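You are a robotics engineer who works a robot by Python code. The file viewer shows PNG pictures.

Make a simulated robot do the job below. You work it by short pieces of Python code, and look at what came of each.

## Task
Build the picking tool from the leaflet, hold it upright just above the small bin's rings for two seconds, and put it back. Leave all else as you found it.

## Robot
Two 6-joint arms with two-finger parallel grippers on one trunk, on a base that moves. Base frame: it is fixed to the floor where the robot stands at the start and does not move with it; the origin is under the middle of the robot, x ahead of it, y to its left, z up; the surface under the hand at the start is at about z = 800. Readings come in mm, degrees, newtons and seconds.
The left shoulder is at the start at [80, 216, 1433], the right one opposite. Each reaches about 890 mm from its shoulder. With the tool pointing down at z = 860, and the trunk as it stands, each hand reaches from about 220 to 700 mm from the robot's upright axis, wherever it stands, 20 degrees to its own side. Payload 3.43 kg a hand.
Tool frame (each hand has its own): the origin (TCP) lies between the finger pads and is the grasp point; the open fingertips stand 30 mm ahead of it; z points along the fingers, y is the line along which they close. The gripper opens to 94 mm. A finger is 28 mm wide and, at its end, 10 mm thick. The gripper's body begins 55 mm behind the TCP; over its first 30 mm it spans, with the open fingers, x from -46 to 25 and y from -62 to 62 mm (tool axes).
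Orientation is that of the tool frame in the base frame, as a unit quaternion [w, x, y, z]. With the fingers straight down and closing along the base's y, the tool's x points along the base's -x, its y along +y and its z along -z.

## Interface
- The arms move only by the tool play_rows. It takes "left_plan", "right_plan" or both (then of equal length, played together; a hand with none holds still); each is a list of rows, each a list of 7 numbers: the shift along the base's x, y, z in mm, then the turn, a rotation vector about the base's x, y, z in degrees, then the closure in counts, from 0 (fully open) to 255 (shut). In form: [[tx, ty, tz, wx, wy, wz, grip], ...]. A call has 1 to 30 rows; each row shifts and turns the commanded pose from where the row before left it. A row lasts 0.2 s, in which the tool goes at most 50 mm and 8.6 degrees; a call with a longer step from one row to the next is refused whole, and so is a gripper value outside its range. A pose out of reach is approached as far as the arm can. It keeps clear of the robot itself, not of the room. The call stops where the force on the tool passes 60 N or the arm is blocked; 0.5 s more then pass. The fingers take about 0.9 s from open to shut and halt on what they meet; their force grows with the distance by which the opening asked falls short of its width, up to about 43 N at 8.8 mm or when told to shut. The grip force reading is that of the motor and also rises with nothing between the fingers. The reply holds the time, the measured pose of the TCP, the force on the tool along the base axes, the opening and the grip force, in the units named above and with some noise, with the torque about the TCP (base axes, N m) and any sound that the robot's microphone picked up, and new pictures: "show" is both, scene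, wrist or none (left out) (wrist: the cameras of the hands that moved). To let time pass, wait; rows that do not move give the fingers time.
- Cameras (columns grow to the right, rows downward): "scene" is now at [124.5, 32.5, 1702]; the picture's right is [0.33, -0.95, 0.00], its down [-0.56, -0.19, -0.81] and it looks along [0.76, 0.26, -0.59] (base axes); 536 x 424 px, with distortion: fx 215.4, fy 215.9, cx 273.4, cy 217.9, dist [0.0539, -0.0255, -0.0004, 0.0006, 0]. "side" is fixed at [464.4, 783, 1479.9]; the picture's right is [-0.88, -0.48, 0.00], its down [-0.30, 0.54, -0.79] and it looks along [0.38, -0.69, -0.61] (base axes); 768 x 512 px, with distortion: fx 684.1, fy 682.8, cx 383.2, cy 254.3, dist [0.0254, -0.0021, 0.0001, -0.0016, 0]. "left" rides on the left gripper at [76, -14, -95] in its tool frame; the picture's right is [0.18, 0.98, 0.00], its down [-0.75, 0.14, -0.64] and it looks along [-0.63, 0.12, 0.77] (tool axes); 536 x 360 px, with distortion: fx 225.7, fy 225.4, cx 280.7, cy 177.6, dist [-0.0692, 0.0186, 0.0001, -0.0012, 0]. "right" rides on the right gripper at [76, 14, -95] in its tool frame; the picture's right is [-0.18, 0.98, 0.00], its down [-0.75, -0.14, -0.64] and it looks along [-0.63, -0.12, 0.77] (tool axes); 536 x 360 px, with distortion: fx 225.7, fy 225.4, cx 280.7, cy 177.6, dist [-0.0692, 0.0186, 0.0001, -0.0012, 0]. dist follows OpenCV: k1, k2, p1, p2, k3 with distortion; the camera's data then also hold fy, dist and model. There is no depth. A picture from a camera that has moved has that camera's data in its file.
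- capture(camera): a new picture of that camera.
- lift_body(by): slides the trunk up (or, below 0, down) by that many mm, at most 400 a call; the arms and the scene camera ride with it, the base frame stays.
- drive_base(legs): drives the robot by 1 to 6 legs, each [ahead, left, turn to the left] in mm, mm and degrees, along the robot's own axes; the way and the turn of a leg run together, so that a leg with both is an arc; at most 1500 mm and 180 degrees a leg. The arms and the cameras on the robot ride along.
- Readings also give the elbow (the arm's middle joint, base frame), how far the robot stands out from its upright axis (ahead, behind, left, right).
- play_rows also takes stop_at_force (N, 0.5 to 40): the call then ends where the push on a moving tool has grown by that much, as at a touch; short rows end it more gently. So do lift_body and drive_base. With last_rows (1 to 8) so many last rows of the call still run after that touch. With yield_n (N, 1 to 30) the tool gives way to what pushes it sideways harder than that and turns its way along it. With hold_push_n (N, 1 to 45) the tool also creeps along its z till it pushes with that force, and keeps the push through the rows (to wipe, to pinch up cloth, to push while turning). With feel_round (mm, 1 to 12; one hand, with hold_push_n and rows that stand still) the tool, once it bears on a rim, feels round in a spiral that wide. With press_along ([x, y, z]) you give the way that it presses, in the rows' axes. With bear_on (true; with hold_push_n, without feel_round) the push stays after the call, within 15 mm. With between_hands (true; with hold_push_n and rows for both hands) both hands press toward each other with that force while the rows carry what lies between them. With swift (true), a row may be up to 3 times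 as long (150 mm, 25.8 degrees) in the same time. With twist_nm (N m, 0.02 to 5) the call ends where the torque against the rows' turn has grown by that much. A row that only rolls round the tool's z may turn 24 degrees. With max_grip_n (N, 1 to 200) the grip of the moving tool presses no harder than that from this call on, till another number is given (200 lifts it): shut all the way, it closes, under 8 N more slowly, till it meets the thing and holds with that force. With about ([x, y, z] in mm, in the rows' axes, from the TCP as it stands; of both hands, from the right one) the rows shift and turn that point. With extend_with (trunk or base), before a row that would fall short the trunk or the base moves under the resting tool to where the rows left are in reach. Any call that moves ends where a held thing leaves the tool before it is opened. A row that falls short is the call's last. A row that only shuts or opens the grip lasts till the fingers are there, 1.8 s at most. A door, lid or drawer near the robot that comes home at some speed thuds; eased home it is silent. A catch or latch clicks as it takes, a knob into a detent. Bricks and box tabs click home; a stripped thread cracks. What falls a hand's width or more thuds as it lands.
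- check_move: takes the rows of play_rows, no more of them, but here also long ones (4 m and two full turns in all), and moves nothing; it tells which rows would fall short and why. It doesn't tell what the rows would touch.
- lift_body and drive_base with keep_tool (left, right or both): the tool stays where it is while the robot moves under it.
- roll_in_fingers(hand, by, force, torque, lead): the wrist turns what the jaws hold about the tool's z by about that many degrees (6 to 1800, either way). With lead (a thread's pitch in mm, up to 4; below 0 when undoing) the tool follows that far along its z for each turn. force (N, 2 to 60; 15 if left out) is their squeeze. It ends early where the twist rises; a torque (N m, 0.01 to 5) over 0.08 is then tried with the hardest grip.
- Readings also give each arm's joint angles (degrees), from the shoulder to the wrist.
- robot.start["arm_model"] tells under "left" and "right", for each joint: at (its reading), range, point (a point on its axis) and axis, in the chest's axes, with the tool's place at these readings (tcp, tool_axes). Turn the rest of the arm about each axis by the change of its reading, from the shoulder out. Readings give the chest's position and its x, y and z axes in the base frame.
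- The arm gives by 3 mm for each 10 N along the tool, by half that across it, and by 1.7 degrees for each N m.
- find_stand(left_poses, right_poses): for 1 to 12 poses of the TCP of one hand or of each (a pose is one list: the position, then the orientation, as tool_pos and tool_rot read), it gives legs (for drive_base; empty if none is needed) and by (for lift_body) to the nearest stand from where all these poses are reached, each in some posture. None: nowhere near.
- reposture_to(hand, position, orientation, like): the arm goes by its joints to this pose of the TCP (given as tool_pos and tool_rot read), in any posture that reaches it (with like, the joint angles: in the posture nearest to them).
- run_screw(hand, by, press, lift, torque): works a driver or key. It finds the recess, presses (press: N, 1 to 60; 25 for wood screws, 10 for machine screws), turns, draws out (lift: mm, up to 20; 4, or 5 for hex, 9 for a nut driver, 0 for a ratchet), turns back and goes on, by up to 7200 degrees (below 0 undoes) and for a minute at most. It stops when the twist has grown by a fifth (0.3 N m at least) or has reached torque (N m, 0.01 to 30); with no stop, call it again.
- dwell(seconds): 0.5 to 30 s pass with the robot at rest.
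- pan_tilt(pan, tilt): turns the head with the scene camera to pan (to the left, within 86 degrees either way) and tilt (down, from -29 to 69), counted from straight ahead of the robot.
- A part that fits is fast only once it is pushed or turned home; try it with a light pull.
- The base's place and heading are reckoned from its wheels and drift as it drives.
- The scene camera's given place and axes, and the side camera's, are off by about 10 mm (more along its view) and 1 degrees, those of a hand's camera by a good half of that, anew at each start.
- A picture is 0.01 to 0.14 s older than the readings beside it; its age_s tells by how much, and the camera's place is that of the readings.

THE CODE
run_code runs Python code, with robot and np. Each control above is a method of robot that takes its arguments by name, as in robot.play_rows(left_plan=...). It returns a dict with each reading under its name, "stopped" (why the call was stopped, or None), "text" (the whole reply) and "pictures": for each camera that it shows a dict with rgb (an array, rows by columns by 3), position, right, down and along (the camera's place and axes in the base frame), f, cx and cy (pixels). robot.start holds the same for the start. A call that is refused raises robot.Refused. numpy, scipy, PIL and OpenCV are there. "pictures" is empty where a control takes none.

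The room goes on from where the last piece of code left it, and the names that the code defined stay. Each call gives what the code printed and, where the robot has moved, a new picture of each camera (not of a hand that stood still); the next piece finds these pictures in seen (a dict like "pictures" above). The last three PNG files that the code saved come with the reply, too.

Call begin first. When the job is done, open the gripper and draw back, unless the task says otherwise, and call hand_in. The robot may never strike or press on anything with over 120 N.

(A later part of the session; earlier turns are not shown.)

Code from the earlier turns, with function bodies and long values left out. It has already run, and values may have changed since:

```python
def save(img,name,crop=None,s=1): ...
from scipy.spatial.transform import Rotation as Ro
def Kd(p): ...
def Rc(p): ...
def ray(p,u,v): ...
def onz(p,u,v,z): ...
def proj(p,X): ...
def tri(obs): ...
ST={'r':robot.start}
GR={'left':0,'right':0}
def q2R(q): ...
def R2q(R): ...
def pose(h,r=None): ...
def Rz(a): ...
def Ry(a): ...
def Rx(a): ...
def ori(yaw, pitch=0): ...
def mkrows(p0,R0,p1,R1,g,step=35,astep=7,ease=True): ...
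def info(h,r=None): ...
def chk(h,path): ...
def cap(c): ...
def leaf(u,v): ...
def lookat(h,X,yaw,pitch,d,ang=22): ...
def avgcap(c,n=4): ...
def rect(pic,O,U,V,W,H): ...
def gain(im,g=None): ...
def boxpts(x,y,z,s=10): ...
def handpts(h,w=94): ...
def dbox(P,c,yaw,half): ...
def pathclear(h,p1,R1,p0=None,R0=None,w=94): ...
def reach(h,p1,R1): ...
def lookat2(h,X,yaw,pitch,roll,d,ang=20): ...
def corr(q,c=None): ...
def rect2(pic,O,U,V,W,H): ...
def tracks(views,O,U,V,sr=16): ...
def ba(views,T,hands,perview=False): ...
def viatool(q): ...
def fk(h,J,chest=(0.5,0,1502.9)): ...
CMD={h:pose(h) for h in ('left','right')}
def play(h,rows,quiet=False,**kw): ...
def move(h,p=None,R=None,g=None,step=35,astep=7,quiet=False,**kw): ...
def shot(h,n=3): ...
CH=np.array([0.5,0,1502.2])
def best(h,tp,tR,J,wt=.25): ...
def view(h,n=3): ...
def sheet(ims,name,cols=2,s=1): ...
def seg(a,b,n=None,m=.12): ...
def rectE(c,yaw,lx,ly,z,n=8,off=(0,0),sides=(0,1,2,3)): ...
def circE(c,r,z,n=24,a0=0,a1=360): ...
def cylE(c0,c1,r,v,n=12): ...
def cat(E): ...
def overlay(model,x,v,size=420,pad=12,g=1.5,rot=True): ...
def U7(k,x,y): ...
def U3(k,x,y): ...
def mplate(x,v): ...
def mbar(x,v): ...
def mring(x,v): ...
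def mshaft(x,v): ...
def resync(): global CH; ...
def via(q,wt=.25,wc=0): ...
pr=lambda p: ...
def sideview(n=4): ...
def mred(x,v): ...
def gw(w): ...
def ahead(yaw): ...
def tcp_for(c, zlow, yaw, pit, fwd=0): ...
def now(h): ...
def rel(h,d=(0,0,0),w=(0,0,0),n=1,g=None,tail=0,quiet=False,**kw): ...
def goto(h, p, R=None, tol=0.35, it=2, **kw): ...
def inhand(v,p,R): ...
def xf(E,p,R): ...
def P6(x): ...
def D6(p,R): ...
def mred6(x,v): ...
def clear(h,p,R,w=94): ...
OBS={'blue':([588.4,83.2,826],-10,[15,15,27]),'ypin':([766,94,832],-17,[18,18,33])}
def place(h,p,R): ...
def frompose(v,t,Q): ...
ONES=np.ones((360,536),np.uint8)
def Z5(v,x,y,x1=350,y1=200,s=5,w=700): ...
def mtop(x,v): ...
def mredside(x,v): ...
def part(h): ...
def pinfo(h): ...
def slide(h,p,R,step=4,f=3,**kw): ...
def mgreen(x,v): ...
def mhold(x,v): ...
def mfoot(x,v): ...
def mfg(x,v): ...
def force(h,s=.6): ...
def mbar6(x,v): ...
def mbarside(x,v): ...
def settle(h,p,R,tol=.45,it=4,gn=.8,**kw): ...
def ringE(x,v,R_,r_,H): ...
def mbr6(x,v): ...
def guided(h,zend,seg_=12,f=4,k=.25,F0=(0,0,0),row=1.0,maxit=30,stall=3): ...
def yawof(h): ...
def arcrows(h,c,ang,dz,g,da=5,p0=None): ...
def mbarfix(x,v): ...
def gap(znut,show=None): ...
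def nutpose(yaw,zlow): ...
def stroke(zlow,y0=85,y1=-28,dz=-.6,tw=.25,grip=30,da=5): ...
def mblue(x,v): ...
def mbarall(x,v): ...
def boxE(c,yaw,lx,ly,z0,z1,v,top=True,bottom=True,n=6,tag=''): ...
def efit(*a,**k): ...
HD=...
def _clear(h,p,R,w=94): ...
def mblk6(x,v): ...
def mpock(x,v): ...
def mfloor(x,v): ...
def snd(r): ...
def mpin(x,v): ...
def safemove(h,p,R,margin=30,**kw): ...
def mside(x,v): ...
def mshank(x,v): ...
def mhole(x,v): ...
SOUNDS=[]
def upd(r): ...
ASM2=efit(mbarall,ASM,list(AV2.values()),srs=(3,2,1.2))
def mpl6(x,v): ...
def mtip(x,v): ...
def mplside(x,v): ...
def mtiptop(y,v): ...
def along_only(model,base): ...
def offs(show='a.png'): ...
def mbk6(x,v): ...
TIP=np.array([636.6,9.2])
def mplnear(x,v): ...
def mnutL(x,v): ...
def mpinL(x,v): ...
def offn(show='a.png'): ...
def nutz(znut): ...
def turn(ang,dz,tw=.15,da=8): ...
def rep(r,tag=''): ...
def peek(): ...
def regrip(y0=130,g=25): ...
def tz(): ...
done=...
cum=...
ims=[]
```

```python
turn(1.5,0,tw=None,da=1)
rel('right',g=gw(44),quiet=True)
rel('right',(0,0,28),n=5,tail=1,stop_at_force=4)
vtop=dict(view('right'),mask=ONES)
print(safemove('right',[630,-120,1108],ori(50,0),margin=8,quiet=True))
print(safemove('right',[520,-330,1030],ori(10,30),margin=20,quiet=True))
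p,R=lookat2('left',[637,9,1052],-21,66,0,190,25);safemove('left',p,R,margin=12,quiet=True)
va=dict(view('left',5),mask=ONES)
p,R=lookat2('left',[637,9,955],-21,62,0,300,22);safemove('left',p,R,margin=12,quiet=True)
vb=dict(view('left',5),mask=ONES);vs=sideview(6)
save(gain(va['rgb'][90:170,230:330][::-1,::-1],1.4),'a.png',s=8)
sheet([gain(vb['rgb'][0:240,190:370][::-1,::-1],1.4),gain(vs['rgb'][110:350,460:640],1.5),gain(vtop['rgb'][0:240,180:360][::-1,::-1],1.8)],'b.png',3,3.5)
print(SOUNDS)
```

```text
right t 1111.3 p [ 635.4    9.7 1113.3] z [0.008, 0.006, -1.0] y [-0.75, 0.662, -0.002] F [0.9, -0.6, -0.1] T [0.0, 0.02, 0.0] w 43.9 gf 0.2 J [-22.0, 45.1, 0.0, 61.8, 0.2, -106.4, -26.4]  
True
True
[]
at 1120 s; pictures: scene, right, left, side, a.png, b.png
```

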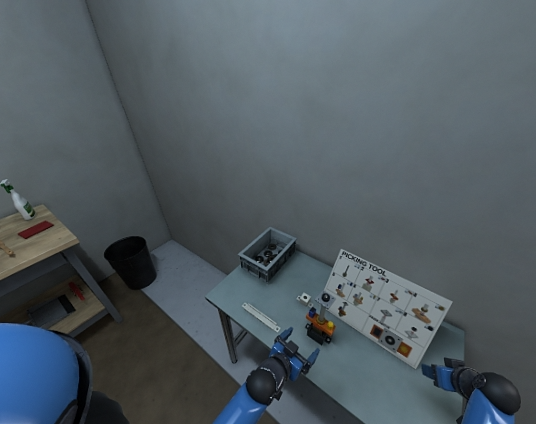

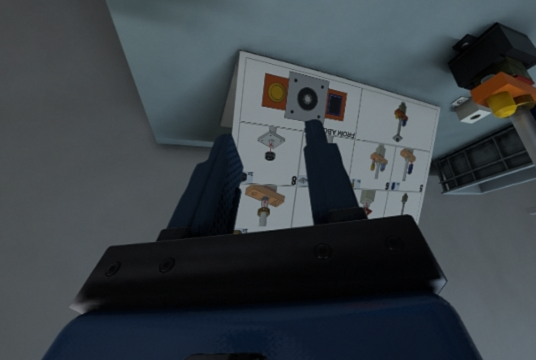

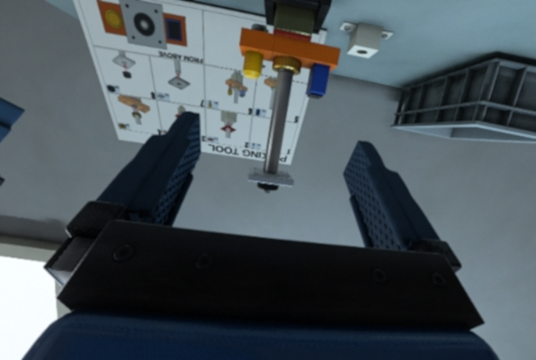

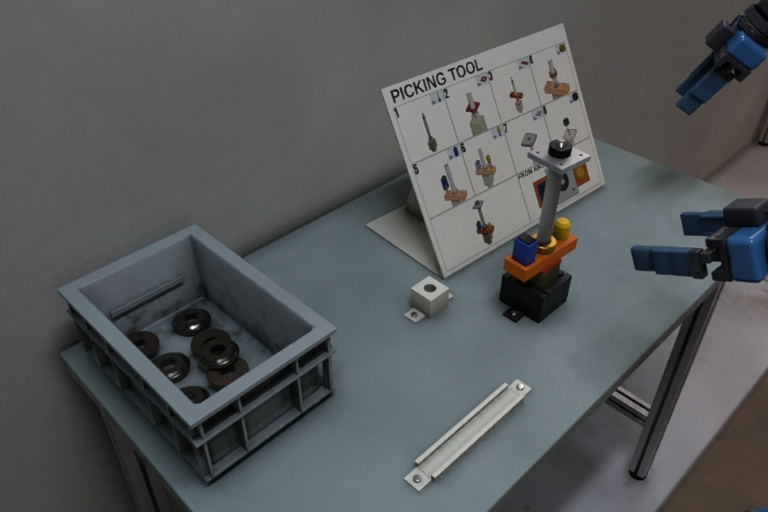

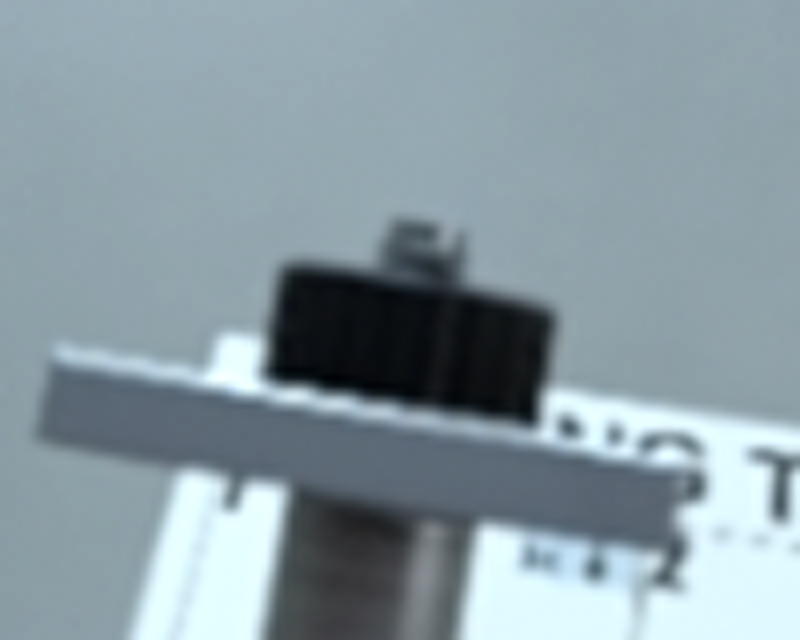

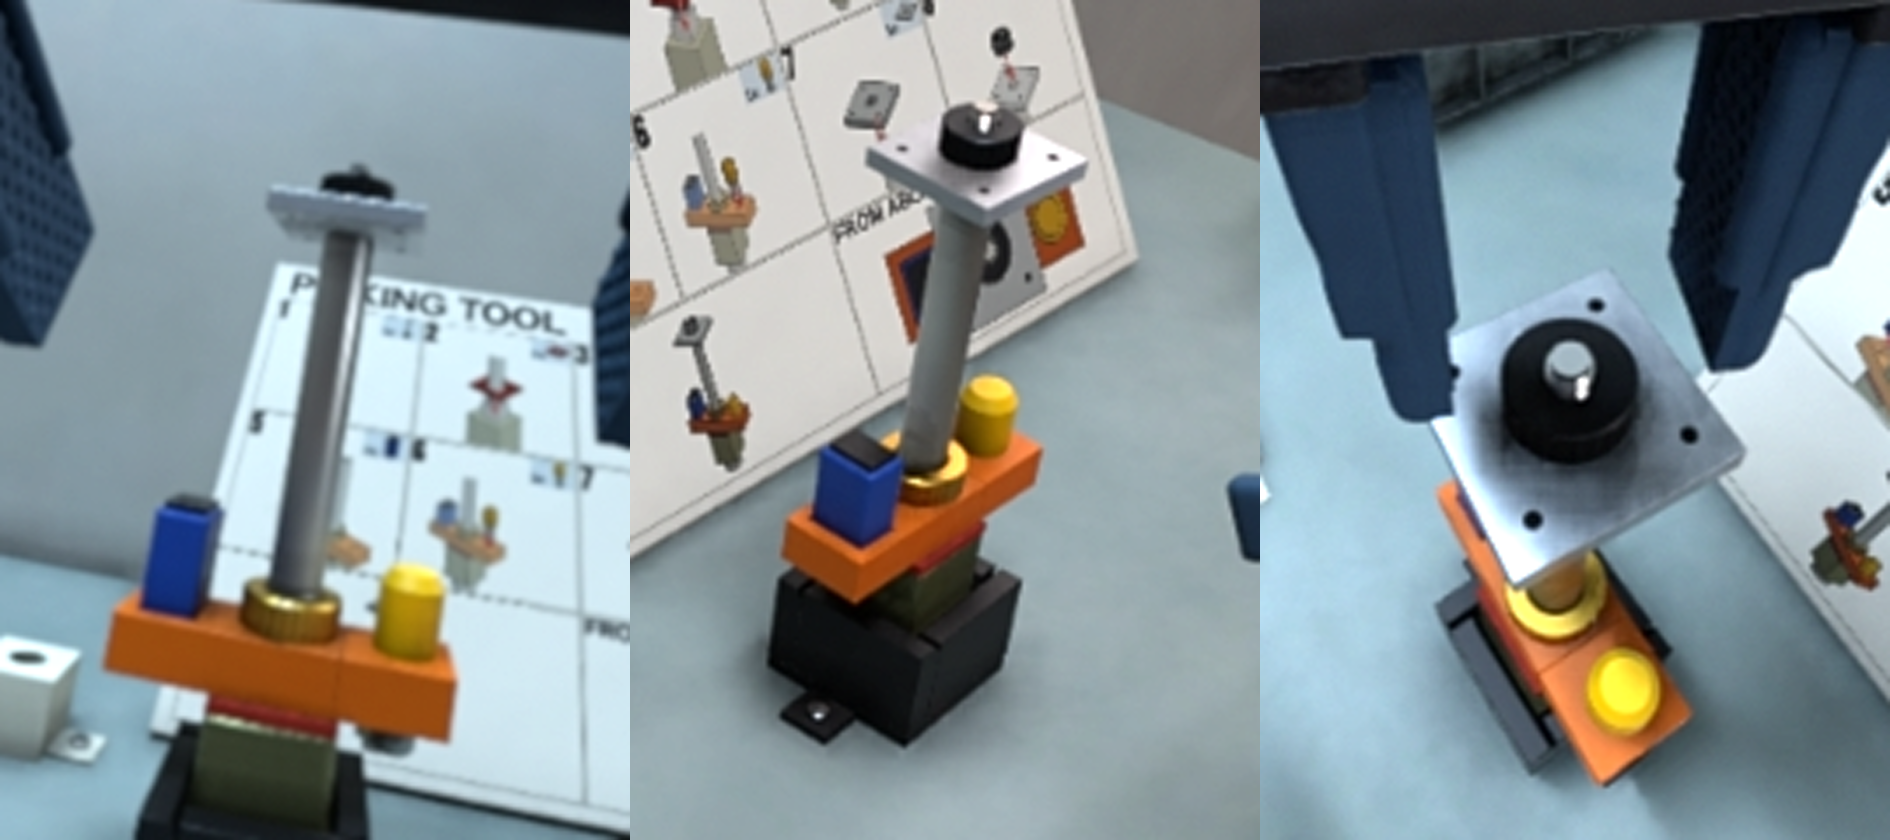

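```python
sv=sideview(6)
for uv in [(191,321),(215,350),(171,367),(140,345),(228,372),(194,396)]: print(onz(sv,*uv,815))
safemove('left',[480,260,1060],ori(-10,60),quiet=True,margin=15)
safemove('right',[450,-380,1030],ori(-5,35),quiet=True,margin=15)
r=upd(robot.drive_base(legs=[[100,100,0]]));print(r['text'])
```

```text
[1041.6  298.9  815. ]
[975.3 326.9 815. ]
[1005.7  378.3  815. ]
[1070.3  367.9  815. ]
[934.8 349.7 815. ]
[946.6 401.6 815. ]
time_s: 1124.7
left_tool_pos: [576.2, 353.9, 1062.3]
left_tool_rot: [0.499, 0.077, 0.862, -0.045]
left_wrist_force: [-0.8, -0.4, 0.1]
left_ft_torque: [0.01, 0.01, 0.03]
left_grip_width: 94.1
left_gripper_force: 0.0
left_joint angles: [18.5, -18.7, 0.0, 120.3, 33.1, -49.9, -37.9]
left_elbow: [98.6, 288.9, 1137.8]
right_tool_pos: [542.8, -288.2, 1030.1]
right_tool_rot: [0.3, 0.042, 0.953, -0.016]
right_wrist_force: [-0.7, 0.5, -0.9]
right_ft_torque: [0.0, -0.05, 0.0]
right_grip_width: 43.9
right_gripper_force: 0.0
right_joint angles: [31.9, -8.1, 0.0, 117.6, 15.2, -77.9, -26.2]
right_elbow: [162.1, -108.5, 1126.1]
trunk travel left (down, up): [-822.0, 18.0]
robot x, y, heading: [96.7, 99.3, 0.0]
stands out: [520.0, 406.0, 376.0, 432.0]
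chest position: [94.6, 96.5, 1490.5]
chest axes: [[1.0, -0.0024, 0.0016], [0.0024, 1.0, 0.0019], [-0.0016, -0.0019, 1.0]]
head pan, tilt: [19.0, 36.3]
at 1125 s; pictures: scene, right, left, side
```

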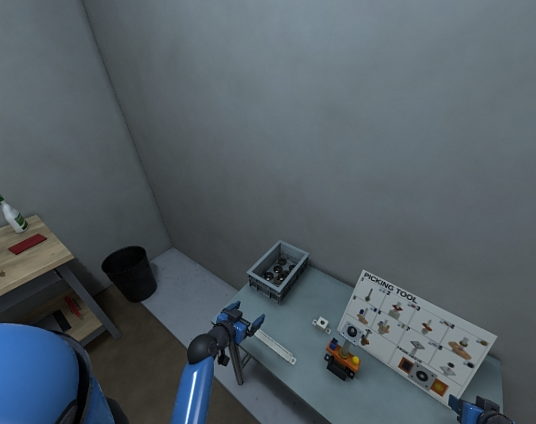

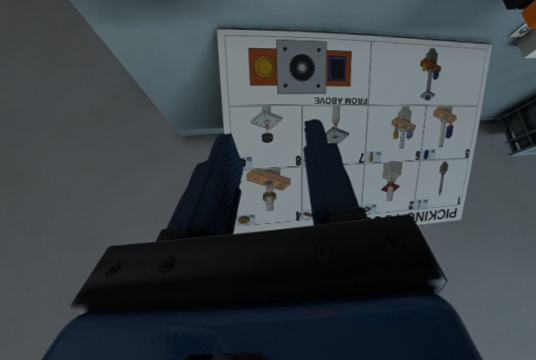

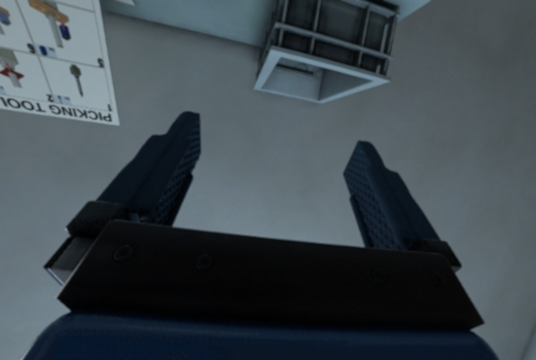

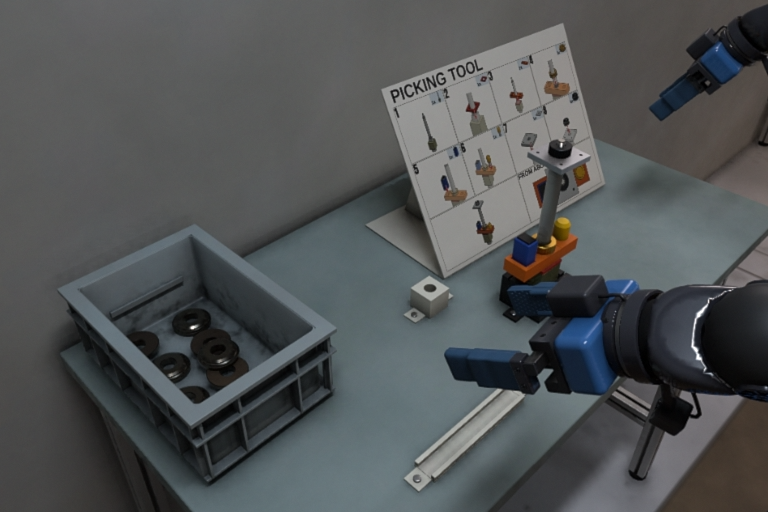

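```python
r=upd(robot.dwell(seconds=1.5));print(r['chest position'],r['chest axes'],r['robot x, y, heading'])
r=upd(robot.lift_body(by=-170,keep_tool='both'));print(r['stopped'],r['chest position'],r['chest axes'],r['trunk travel left (down, up)'])
CHL=[]
def upd(r):
    global CH,CR
    for l in r['text'].split('\n'):
        if 'heard' in l: SOUNDS.append((r.get('time_s'),l));print('   >>>',r.get('time_s'),l)
    ST['r']=r
    if 'chest position' in r:
        CHL.append(r['chest position'][:2]);xy=np.mean(CHL[-20:],0)
        CH=np.array([xy[0]-.4,xy[1]+.2,0.6*(1507.2-r['trunk travel left (down, up)'][1])+0.4*(r['chest position'][2]-0.7)])
        CR=Ro.from_matrix(np.array(r['chest axes']).T)
    return r
def best(h,tp,tR,J,wt=.25):
    p,R=fk(h,J,(0,0,0));p=CH+CR.apply(p);R=CR*R
    return p+(tp-p)*wt, Ro.from_rotvec((tR*R.inv()).as_rotvec()*wt*.6)*R
r=upd(robot.dwell(seconds=1));print(CH,CR.as_rotvec(degrees=True).round(2).tolist())
for h in CMD: CMD[h]=now(h);print(h,now(h)[0],pose(h)[0])
BV={}
for name,X_,yaw,pit,d,ang in [('a',[965,350,830],-5,25,330,20),('b',[985,345,820],-16,10,290,20),('c',[965,350,830],30,20,300,20),('d',[965,350,830],-50,20,300,20)]:
    p,R=lookat2('left',X_,yaw,pit,0,d,ang);print(name,p)
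    if safemove('left',p,R,quiet=True,margin=25): BV[name]=view('left',4)
sheet([gain(v['rgb'][:240,90:470][::-1,::-1],1.5) for v in BV.values()],'a.png',2,2.2)
```

```text
[97.7, 99.1, 1490.1] [[1.0, -0.0022, -0.0002], [0.0022, 1.0, 0.0], [0.0002, 0.0, 1.0]] [97.0, 99.6, 0.0]
None [96.1, 99.7, 1321.6] [[1.0, -0.0022, -0.0002], [0.0022, 1.0, 0.0], [0.0002, 0.0, 1.0]] [-652.0, 188.0]
[  95.7   99.9 1319.9] [0.0, 0.01, -0.13]
left [ 576.2  357.6 1059.8] [ 577.3  356.3 1061.2]
right [ 544.  -285.7 1029.1] [ 545.1 -286.6 1030.1]
a [ 841.   354.1 1008.9]
b [932.5 355.6 990.3]
SKIP left hand would fall short: row 1 (row 1: the arm is stretched; short by 32.0 mm and 6.0 degrees; no clear posture reaches the last pose from here; it does with the base 100.0 mm ahead and 0.0 to the 
c [890.7 301.5 996.1]
d [904.4 414.7 996.1]
SKIP left hand would fall short: row 1 (row 1: the arm is stretched; short by 29.0 mm and 20.0 degrees; no clear posture reaches the last pose from here; it does with the base 100.0 mm ahead and 0.0 to the
at 1136 s; pictures: scene, left, side, a.png
```

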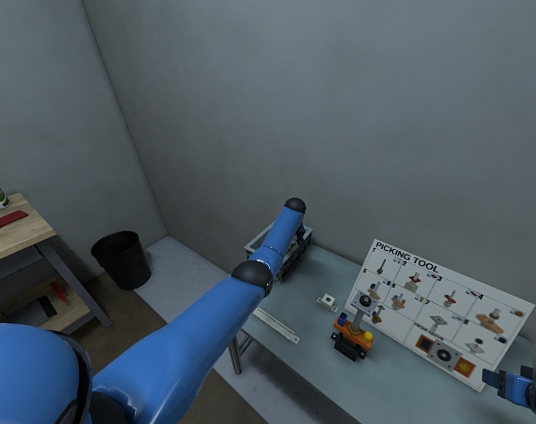

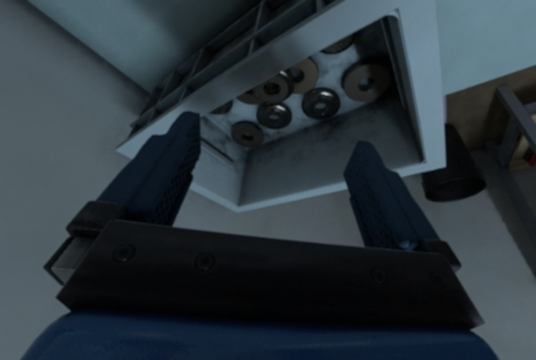

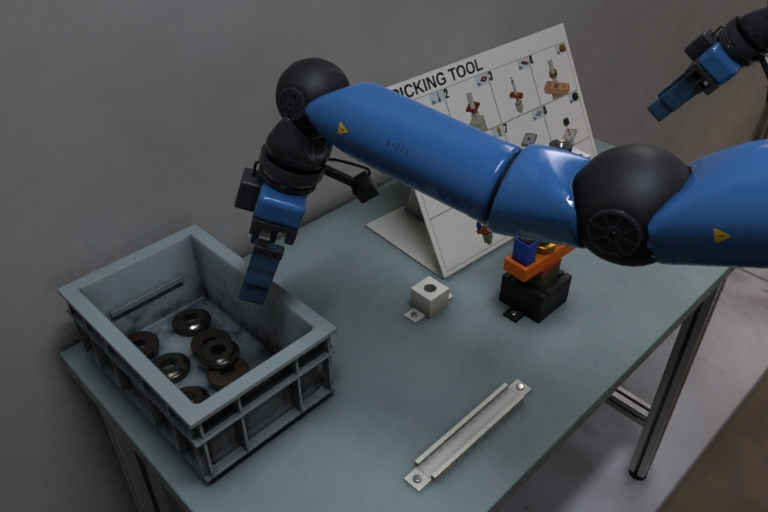

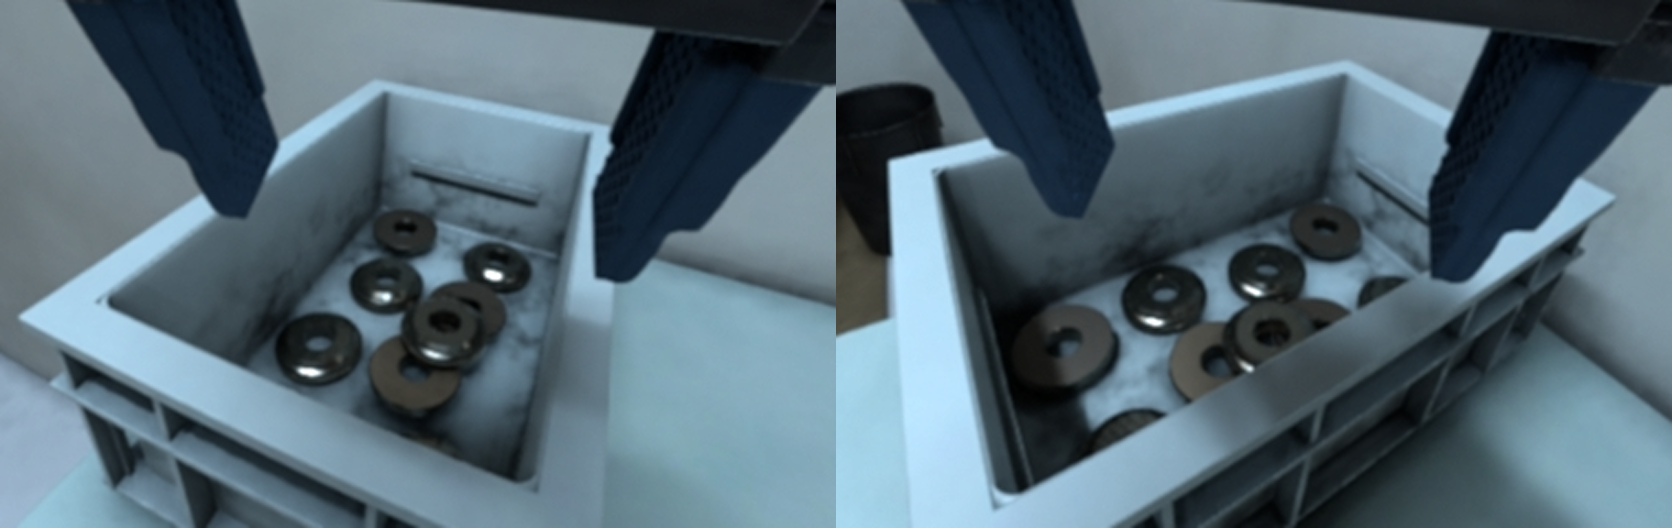

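```python
def ZB(k,x,y): return (BV[k],470-.5-(x%836)/2.2,240-.5-y/2.2)
rings={'top':[ZB('a',446,323),ZB('c',1273,331),(sv,218,349)],
'farL':[ZB('a',405,229),ZB('c',1326,226)],
'midL':[ZB('a',386,277),ZB('c',1267,269),(sv,171,366)],
'farR':[ZB('a',497,263),(sv,191,321)],
'nearL':[ZB('a',318,344),ZB('c',1165,293)],
'under':[ZB('a',414,370),ZB('c',1217,359),(sv,228,373)]}
for k,o in rings.items(): print(k,*tri(o))
print('corner ring',onz(*ZB('c',1064,341),815))
rim={'farL':[ZB('a',377,81),ZB('c',1346,61),(sv,58,290)],'nearL':[ZB('a',20,317),ZB('c',890,160),(sv,195,428)],'farR':[ZB('c',1613,199),(sv,194,224)],
'in farL':[ZB('a',386,93),ZB('c',1345,74)],'in nearL':[ZB('a',100,299),ZB('c',936,171)],'in nearR':[ZB('a',537,490),ZB('c',1003,505)]}
for k,o in rim.items(): print(k,*tri(o))
print(onz(sv,336.5,328,910))
save(gain(sv['rgb'][270:420,100:290],1.8),'a.png',s=6)
```

```text
top [959.3 335.  830.9] [1.9, 0.8, 1.3]
farL [1069.1  370.9  815.7] [1.0, 1.0]
midL [1007.1  377.2  815.3] [1.1, 0.9, 0.3]
farR [1046.   295.2  809.2] [0.4, 0.4]
nearL [948.  412.  810.1] [1.0, 1.0]
under [932.9 351.7 816.5] [1.2, 1.3, 0.3]
corner ring [883.8 423.2 815. ]
farL [1134.8  409.8  918. ] [1.7, 1.5, 1.2]
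nearL [846.1 491.9 919.1] [0.7, 2.0, 2.6]
farR [1081.8  219.7  917.9] [1.6, 1.6]
in farL [1109.1  397.   917.8] [1.0, 1.0]
in nearL [860.9 470.7 918.4] [0.3, 0.3]
in nearR [815.5 313.6 918.4] [0.6, 0.6]
[799.  293.8 910. ]
at 1136 s; pictures: a.png
```

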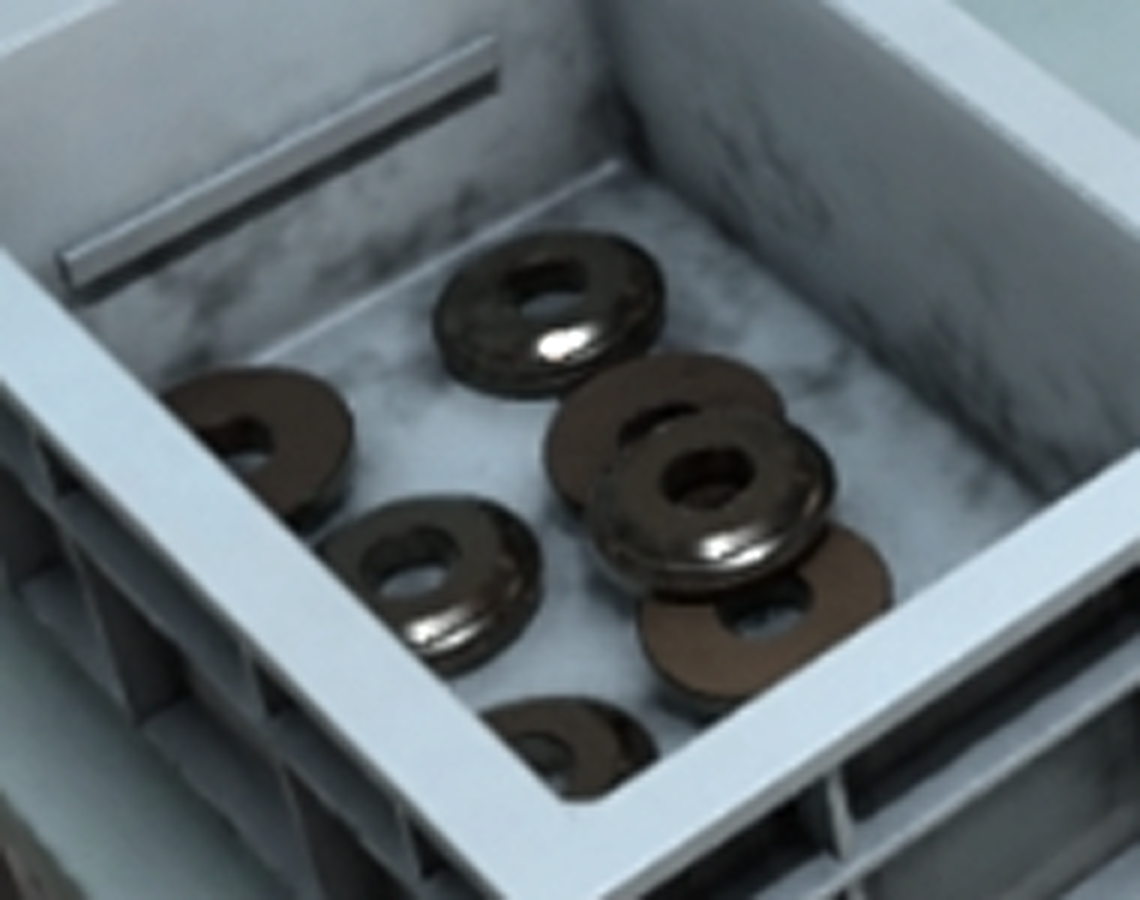

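```python
_c0=_clear
def _clear(h,p,R,w=94):
    out=_c0(h,p,R,w);out.pop('bin');return out
for nm,(o,hf) in dict(binL=((0,91),(150,10)),binR=((0,-91),(150,10)),binN=((-140,0),(11,100)),binF=((140,0),(11,100))).items():
    OBS[nm]=(np.array([962.3,355.3,859])+Rz(-16.3).apply([*o,0]),-16.3,[*hf,60])
safemove('left',[700,290,1040],ori(-10,40),quiet=True,margin=20)
CV={}
for name,X_,yaw,pit,d,ang in [('a',[637,9,900],-75,50,270,22),('b',[637,9,900],-45,55,260,22),('c',[637,9,910],-15,60,260,22)]:
    p,R=lookat2('left',X_,yaw,pit,0,d,ang);print(name,p)
    if safemove('left',p,R,quiet=True,margin=20): CV[name]=view('left',4)
HD2=efit(mhold,HD,list(CV.values()),free=['x','y','yaw','z0'],srs=(5,3,2,1.2))
ASM3=efit(mbarall,dict(ASM2,x=HD2['x'],y=HD2['y'],yaw=67,hs=80),list(CV.values()),free=['x','y','z','yaw','rx','ry'],srs=(4,3,2,1.2))
sheet([overlay(mhold,HD2,v,400,g=2) for v in CV.values()]+[overlay(mbarall,ASM3,v,400) for v in CV.values()],'a.png',3)
```

```text
a [597.7 137.8 980.4]
b [541.4  99.1 966.1]
c [504.1  40.6 964.4]
{'x': 634.7, 'y': 8.98, 'yaw': -16.52, 'lx': 70.47, 'ly': 70.76, 'z0': 799.61, 'z1': 848} mad 0.18 n 66
{'x': 635.34, 'y': 9.04, 'z': 899.71, 'yaw': 70.67, 'ry': -0.11, 'rx': -0.09, 'hs': 80} mad 0.35 n 300
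at 1146 s; pictures: scene, left, side, a.png
```

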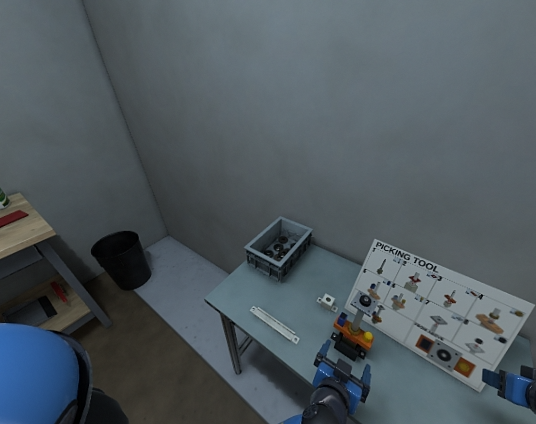

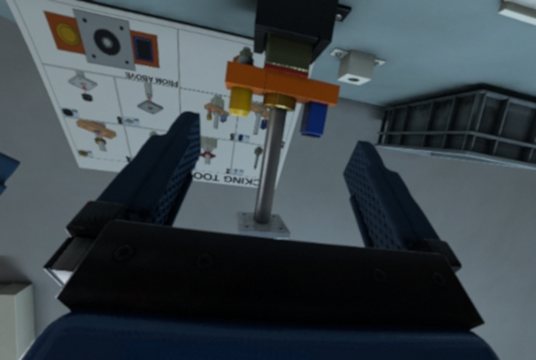

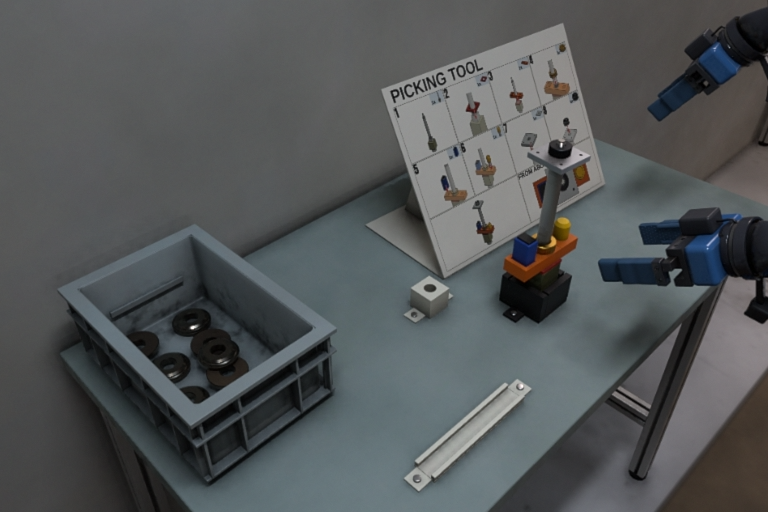

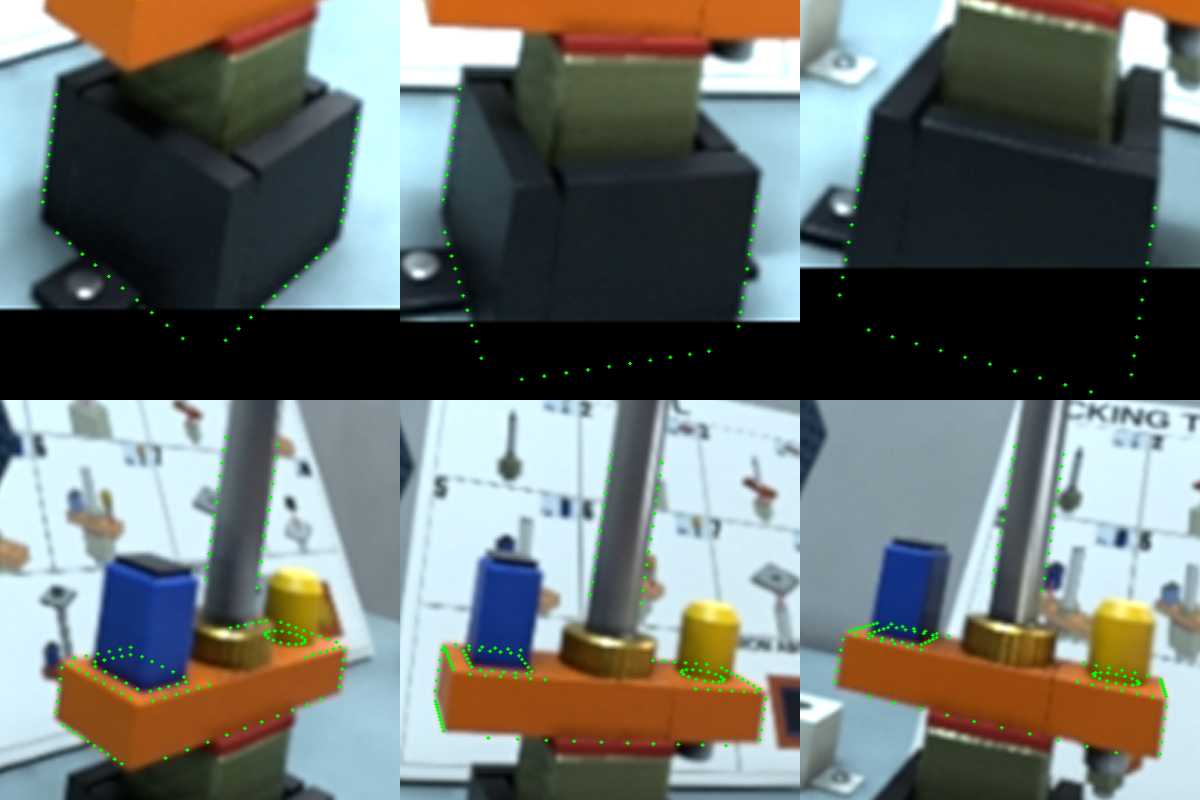

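```python
print(now('left'))
print(ASM3, HD2)
```

```text
(array([503.7,  40.8, 964.1]), Rotation.from_matrix(array([[-0.5,  0.3,  0.8],
                            [ 0.1,  1. , -0.2],
                            [-0.9,  0. , -0.5]])))
{'x': 635.3399970615025, 'y': 9.044857756675176, 'z': 899.7105414544063, 'yaw': 70.66907766599603, 'ry': -0.10750500915045531, 'rx': -0.0906185428039307, 'hs': 80} {'x': 634.6992822804274, 'y': 8.979471487471832, 'yaw': -16.5218520075595, 'lx': 70.46846335826181, 'ly': 70.76048781371453, 'z0': 799.607873920128, 'z1': 848}
at 1146 s; pictures: none, as the robot has not moved
```

```python
s=sideview(3); v=view('left',2); sc=robot.capture(camera='scene')['pictures']['scene']
save(s['rgb'],'a.png',None,1.5); save(v['rgb'][::-1,::-1],'b.png',None,2); save(sc['rgb'],'c.png',None,2)
print(ST['r']['text'])
for pitch in (70,80,90):
  for yaw in (-19,):
    R=ori(yaw,pitch); G=np.array([635.3,9.0,983.])-R.apply([0,0,7])
    print(pitch,yaw)
    chk('left',[(G-60*ahead(yaw),R),(G,R),(G+[0,0,170],R),(G+[150,336,170],R),(G+[326,336,170],R),(G+[326,336,40],R)])
```

```text
time_s: 1146.7
left_tool_pos: [505.6, 40.4, 964.4]
left_tool_rot: [0.499, 0.114, 0.857, -0.065]
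left_wrist_force: [0.3, 0.2, -0.7]
left_mean force: [0.08, -0.18, -0.23]
left_ft_torque: [-0.01, 0.02, -0.02]
left_grip_width: 94.1
left_gripper_force: 0.0
left_joint angles: [-55.6, -9.8, 0.0, 126.3, -37.5, -68.2, 38.8]
left_elbow: [163.1, 332.8, 955.8]
right_tool_pos: [545.3, -286.6, 1029.8]
right_tool_rot: [0.3, 0.041, 0.953, -0.017]
right_wrist_force: [-0.4, 0.0, 0.4]
right_mean force: [-0.23, 0.16, -0.03]
right_ft_torque: [0.01, -0.01, -0.01]
right_grip_width: 43.9
right_gripper_force: 0.1
right_joint angles: [31.9, 6.5, 0.0, 136.8, 15.8, -110.5, -17.3]
right_elbow: [242.0, -158.1, 967.2]
trunk travel left (down, up): [-652.0, 188.0]
robot x, y, heading: [97.0, 99.7, 0.0]
stands out: [480.0, 406.0, 376.0, 431.0]
chest position: [96.0, 99.6, 1321.6]
chest axes: [[1.0, -0.0022, -0.0001], [0.0022, 1.0, 0.0001], [0.0001, -0.0001, 1.0]]
head pan, tilt: [19.0, 36.3]
70 -19
every row is in reach
80 -19
every row is in reach
90 -19
every row is in reach
at 1147 s; pictures: scene, side, a.png, b.png, c.png
```

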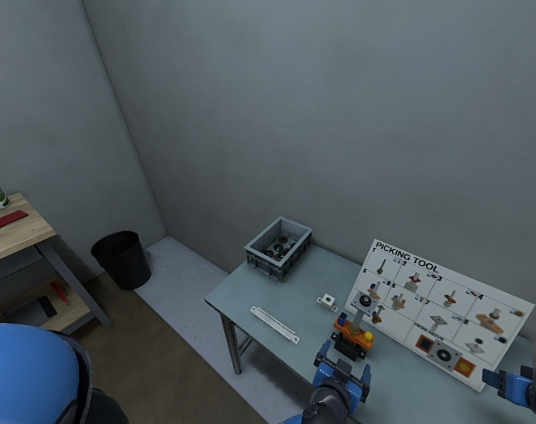

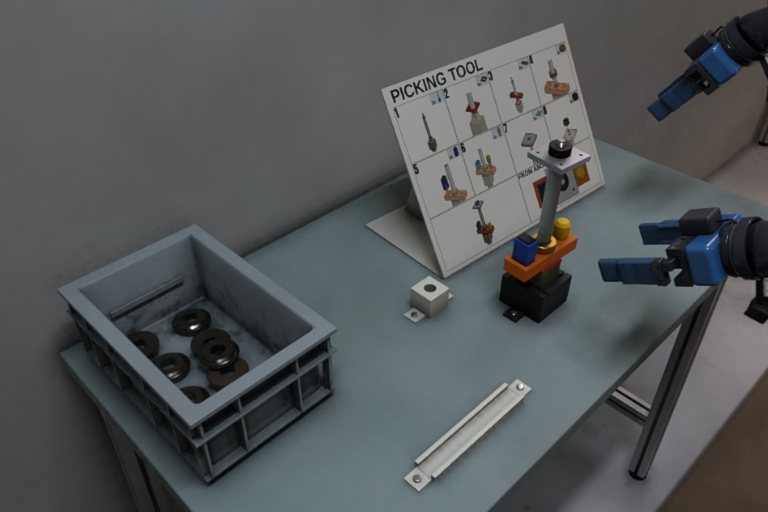

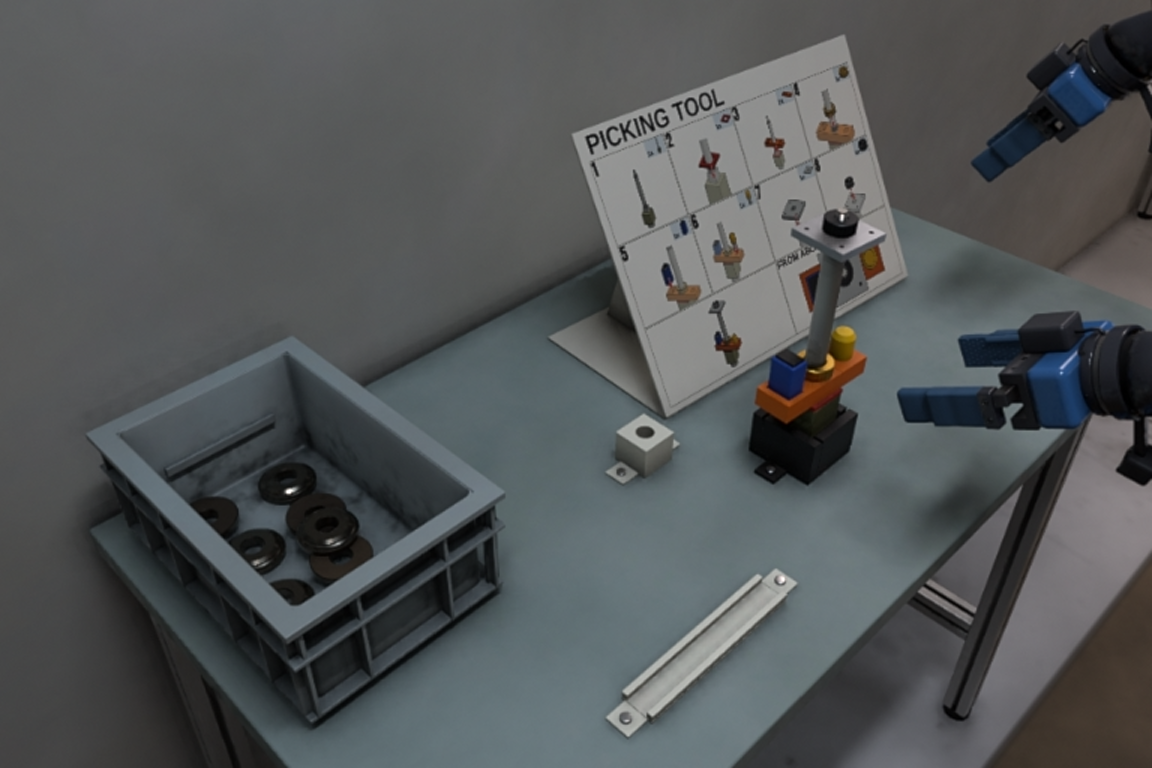

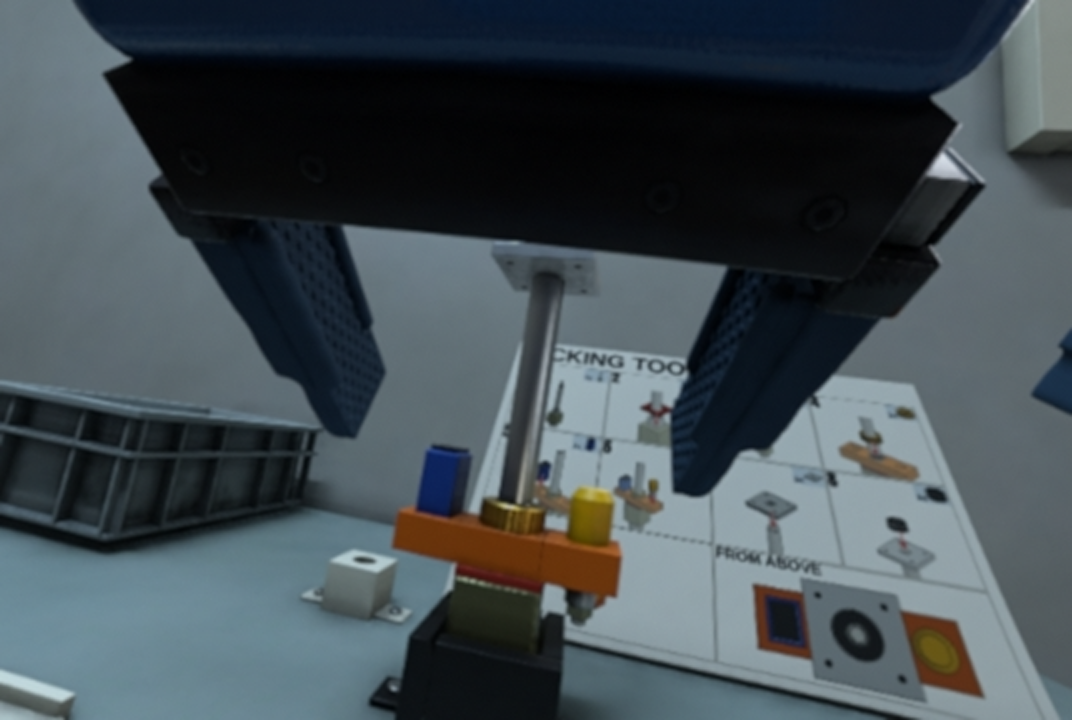

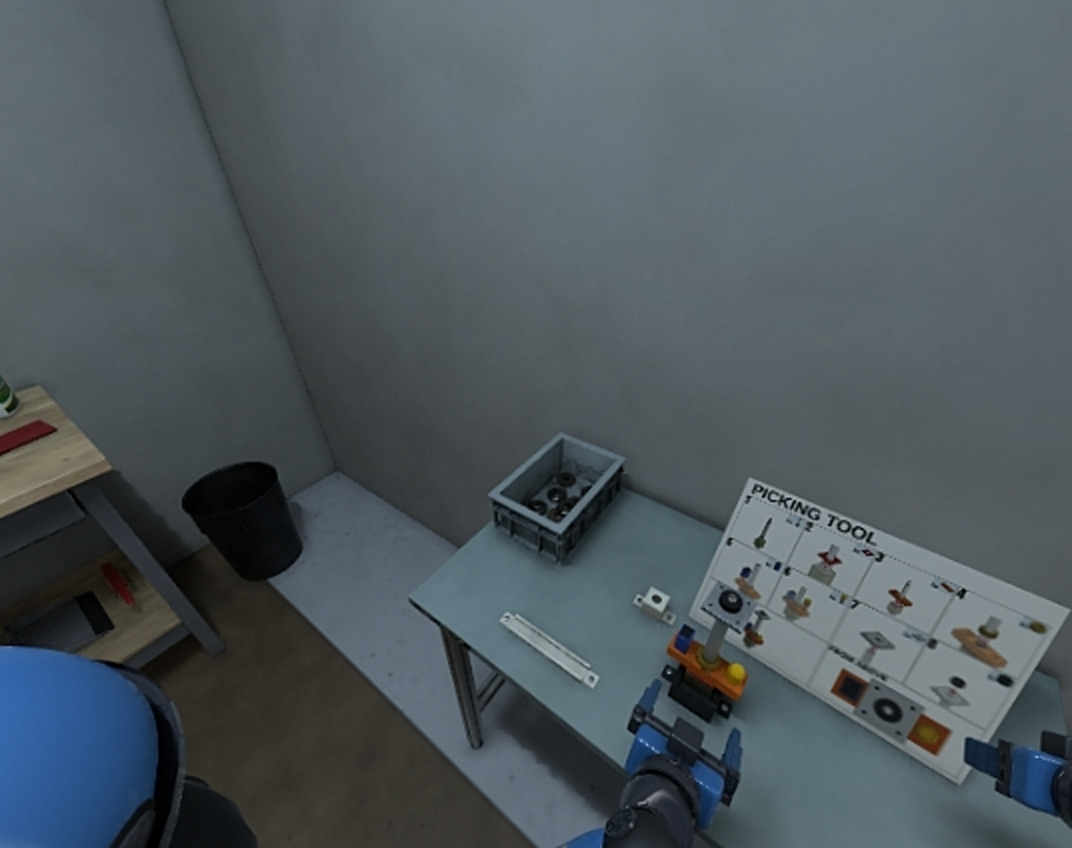

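```python
h='left'
CMD[h]=now(h)
RG=ori(-19,80); AX=np.array([635.3,9.0,990.]); G=AX-RG.apply([0,0,7])
P0=G-70*ahead(-19)
print(G,P0,pathclear(h,P0,RG,w=50))
move(h,np.array([520,48,990.]),RG,g=gw(50),step=20,quiet=True)
move(h,P0,RG,step=15,quiet=True)
settle(h,P0,RG)
v=view(h,3); s=sideview(2)
im=v['rgb'].copy()
import cv2
big=cv2.resize(np.clip(im,0,255).astype(np.uint8),None,fx=3,fy=3,interpolation=cv2.INTER_CUBIC)
side=np.array([np.sin(np.radians(19)),np.cos(np.radians(19)),0])
for z in range(920,1045,10):
    for sg in(-1,1):
        u=np.ravel(proj(v,np.array([635.3,9.0,z])+sg*9.6*side))
        cv2.circle(big,(int(round(u[0]*3+1)),int(round(u[1]*3+1))),2,(255,0,0),-1)
from PIL import Image
Image.fromarray(big[::-1,::-1]).save('a.png')
print(ST['r']['text'])
```

```text
[628.8  11.2 991.2] [562.6  34.  991.2] {'leaf': (230, 'fing'), 'table': (96, 'cam'), 'shaft': (42, 'fing'), 'holder': (112, 'fing'), 'other': (210, 'body'), 'bar': (78, 'fing'), 'blue': (52, 'fing'), 'ystand': (200, 'fing'), 'pin': (60, 'fing'), 'plate': (47, 'fing'), 'binL': (483, 'fing'), 'binR': (313, 'fing'), 'binN': (313, 'fing'), 'binF': (490, 'fing')}
settle 3 err [ 0.2 -0.1  0.2] [0.21, 0.12, -0.14]
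time_s: 1152.8
left_tool_pos: [564.4, 34.0, 991.8]
left_tool_rot: [0.632, 0.128, 0.757, -0.105]
left_wrist_force: [-0.2, 0.0, 0.9]
left_mean force: [0.18, 0.14, -0.18]
left_ft_torque: [0.01, 0.0, -0.03]
left_grip_width: 49.7
left_gripper_force: 0.1
left_joint angles: [-47.6, -9.1, 0.0, 118.6, -46.0, -40.9, 43.4]
left_elbow: [165.6, 329.3, 957.9]
right_tool_pos: [545.3, -286.5, 1029.8]
right_tool_rot: [0.3, 0.041, 0.953, -0.017]
right_wrist_force: [0.1, 0.0, 0.0]
right_mean force: [-0.05, -0.1, -0.03]
right_ft_torque: [-0.01, -0.02, -0.01]
right_grip_width: 43.9
right_gripper_force: 0.1
right_joint angles: [31.9, 6.5, 0.0, 136.8, 15.8, -110.5, -17.3]
right_elbow: [242.0, -158.1, 967.2]
trunk travel left (down, up): [-652.0, 188.0]
robot x, y, heading: [97.0, 99.7, 0.0]
stands out: [509.0, 406.0, 376.0, 431.0]
chest position: [96.0, 99.7, 1321.6]
chest axes: [[1.0, -0.0022, -0.0001], [0.0022, 1.0, 0.0001], [0.0001, -0.0001, 1.0]]
head pan, tilt: [19.0, 36.3]
at 1153 s; pictures: scene, left, side, a.png
```

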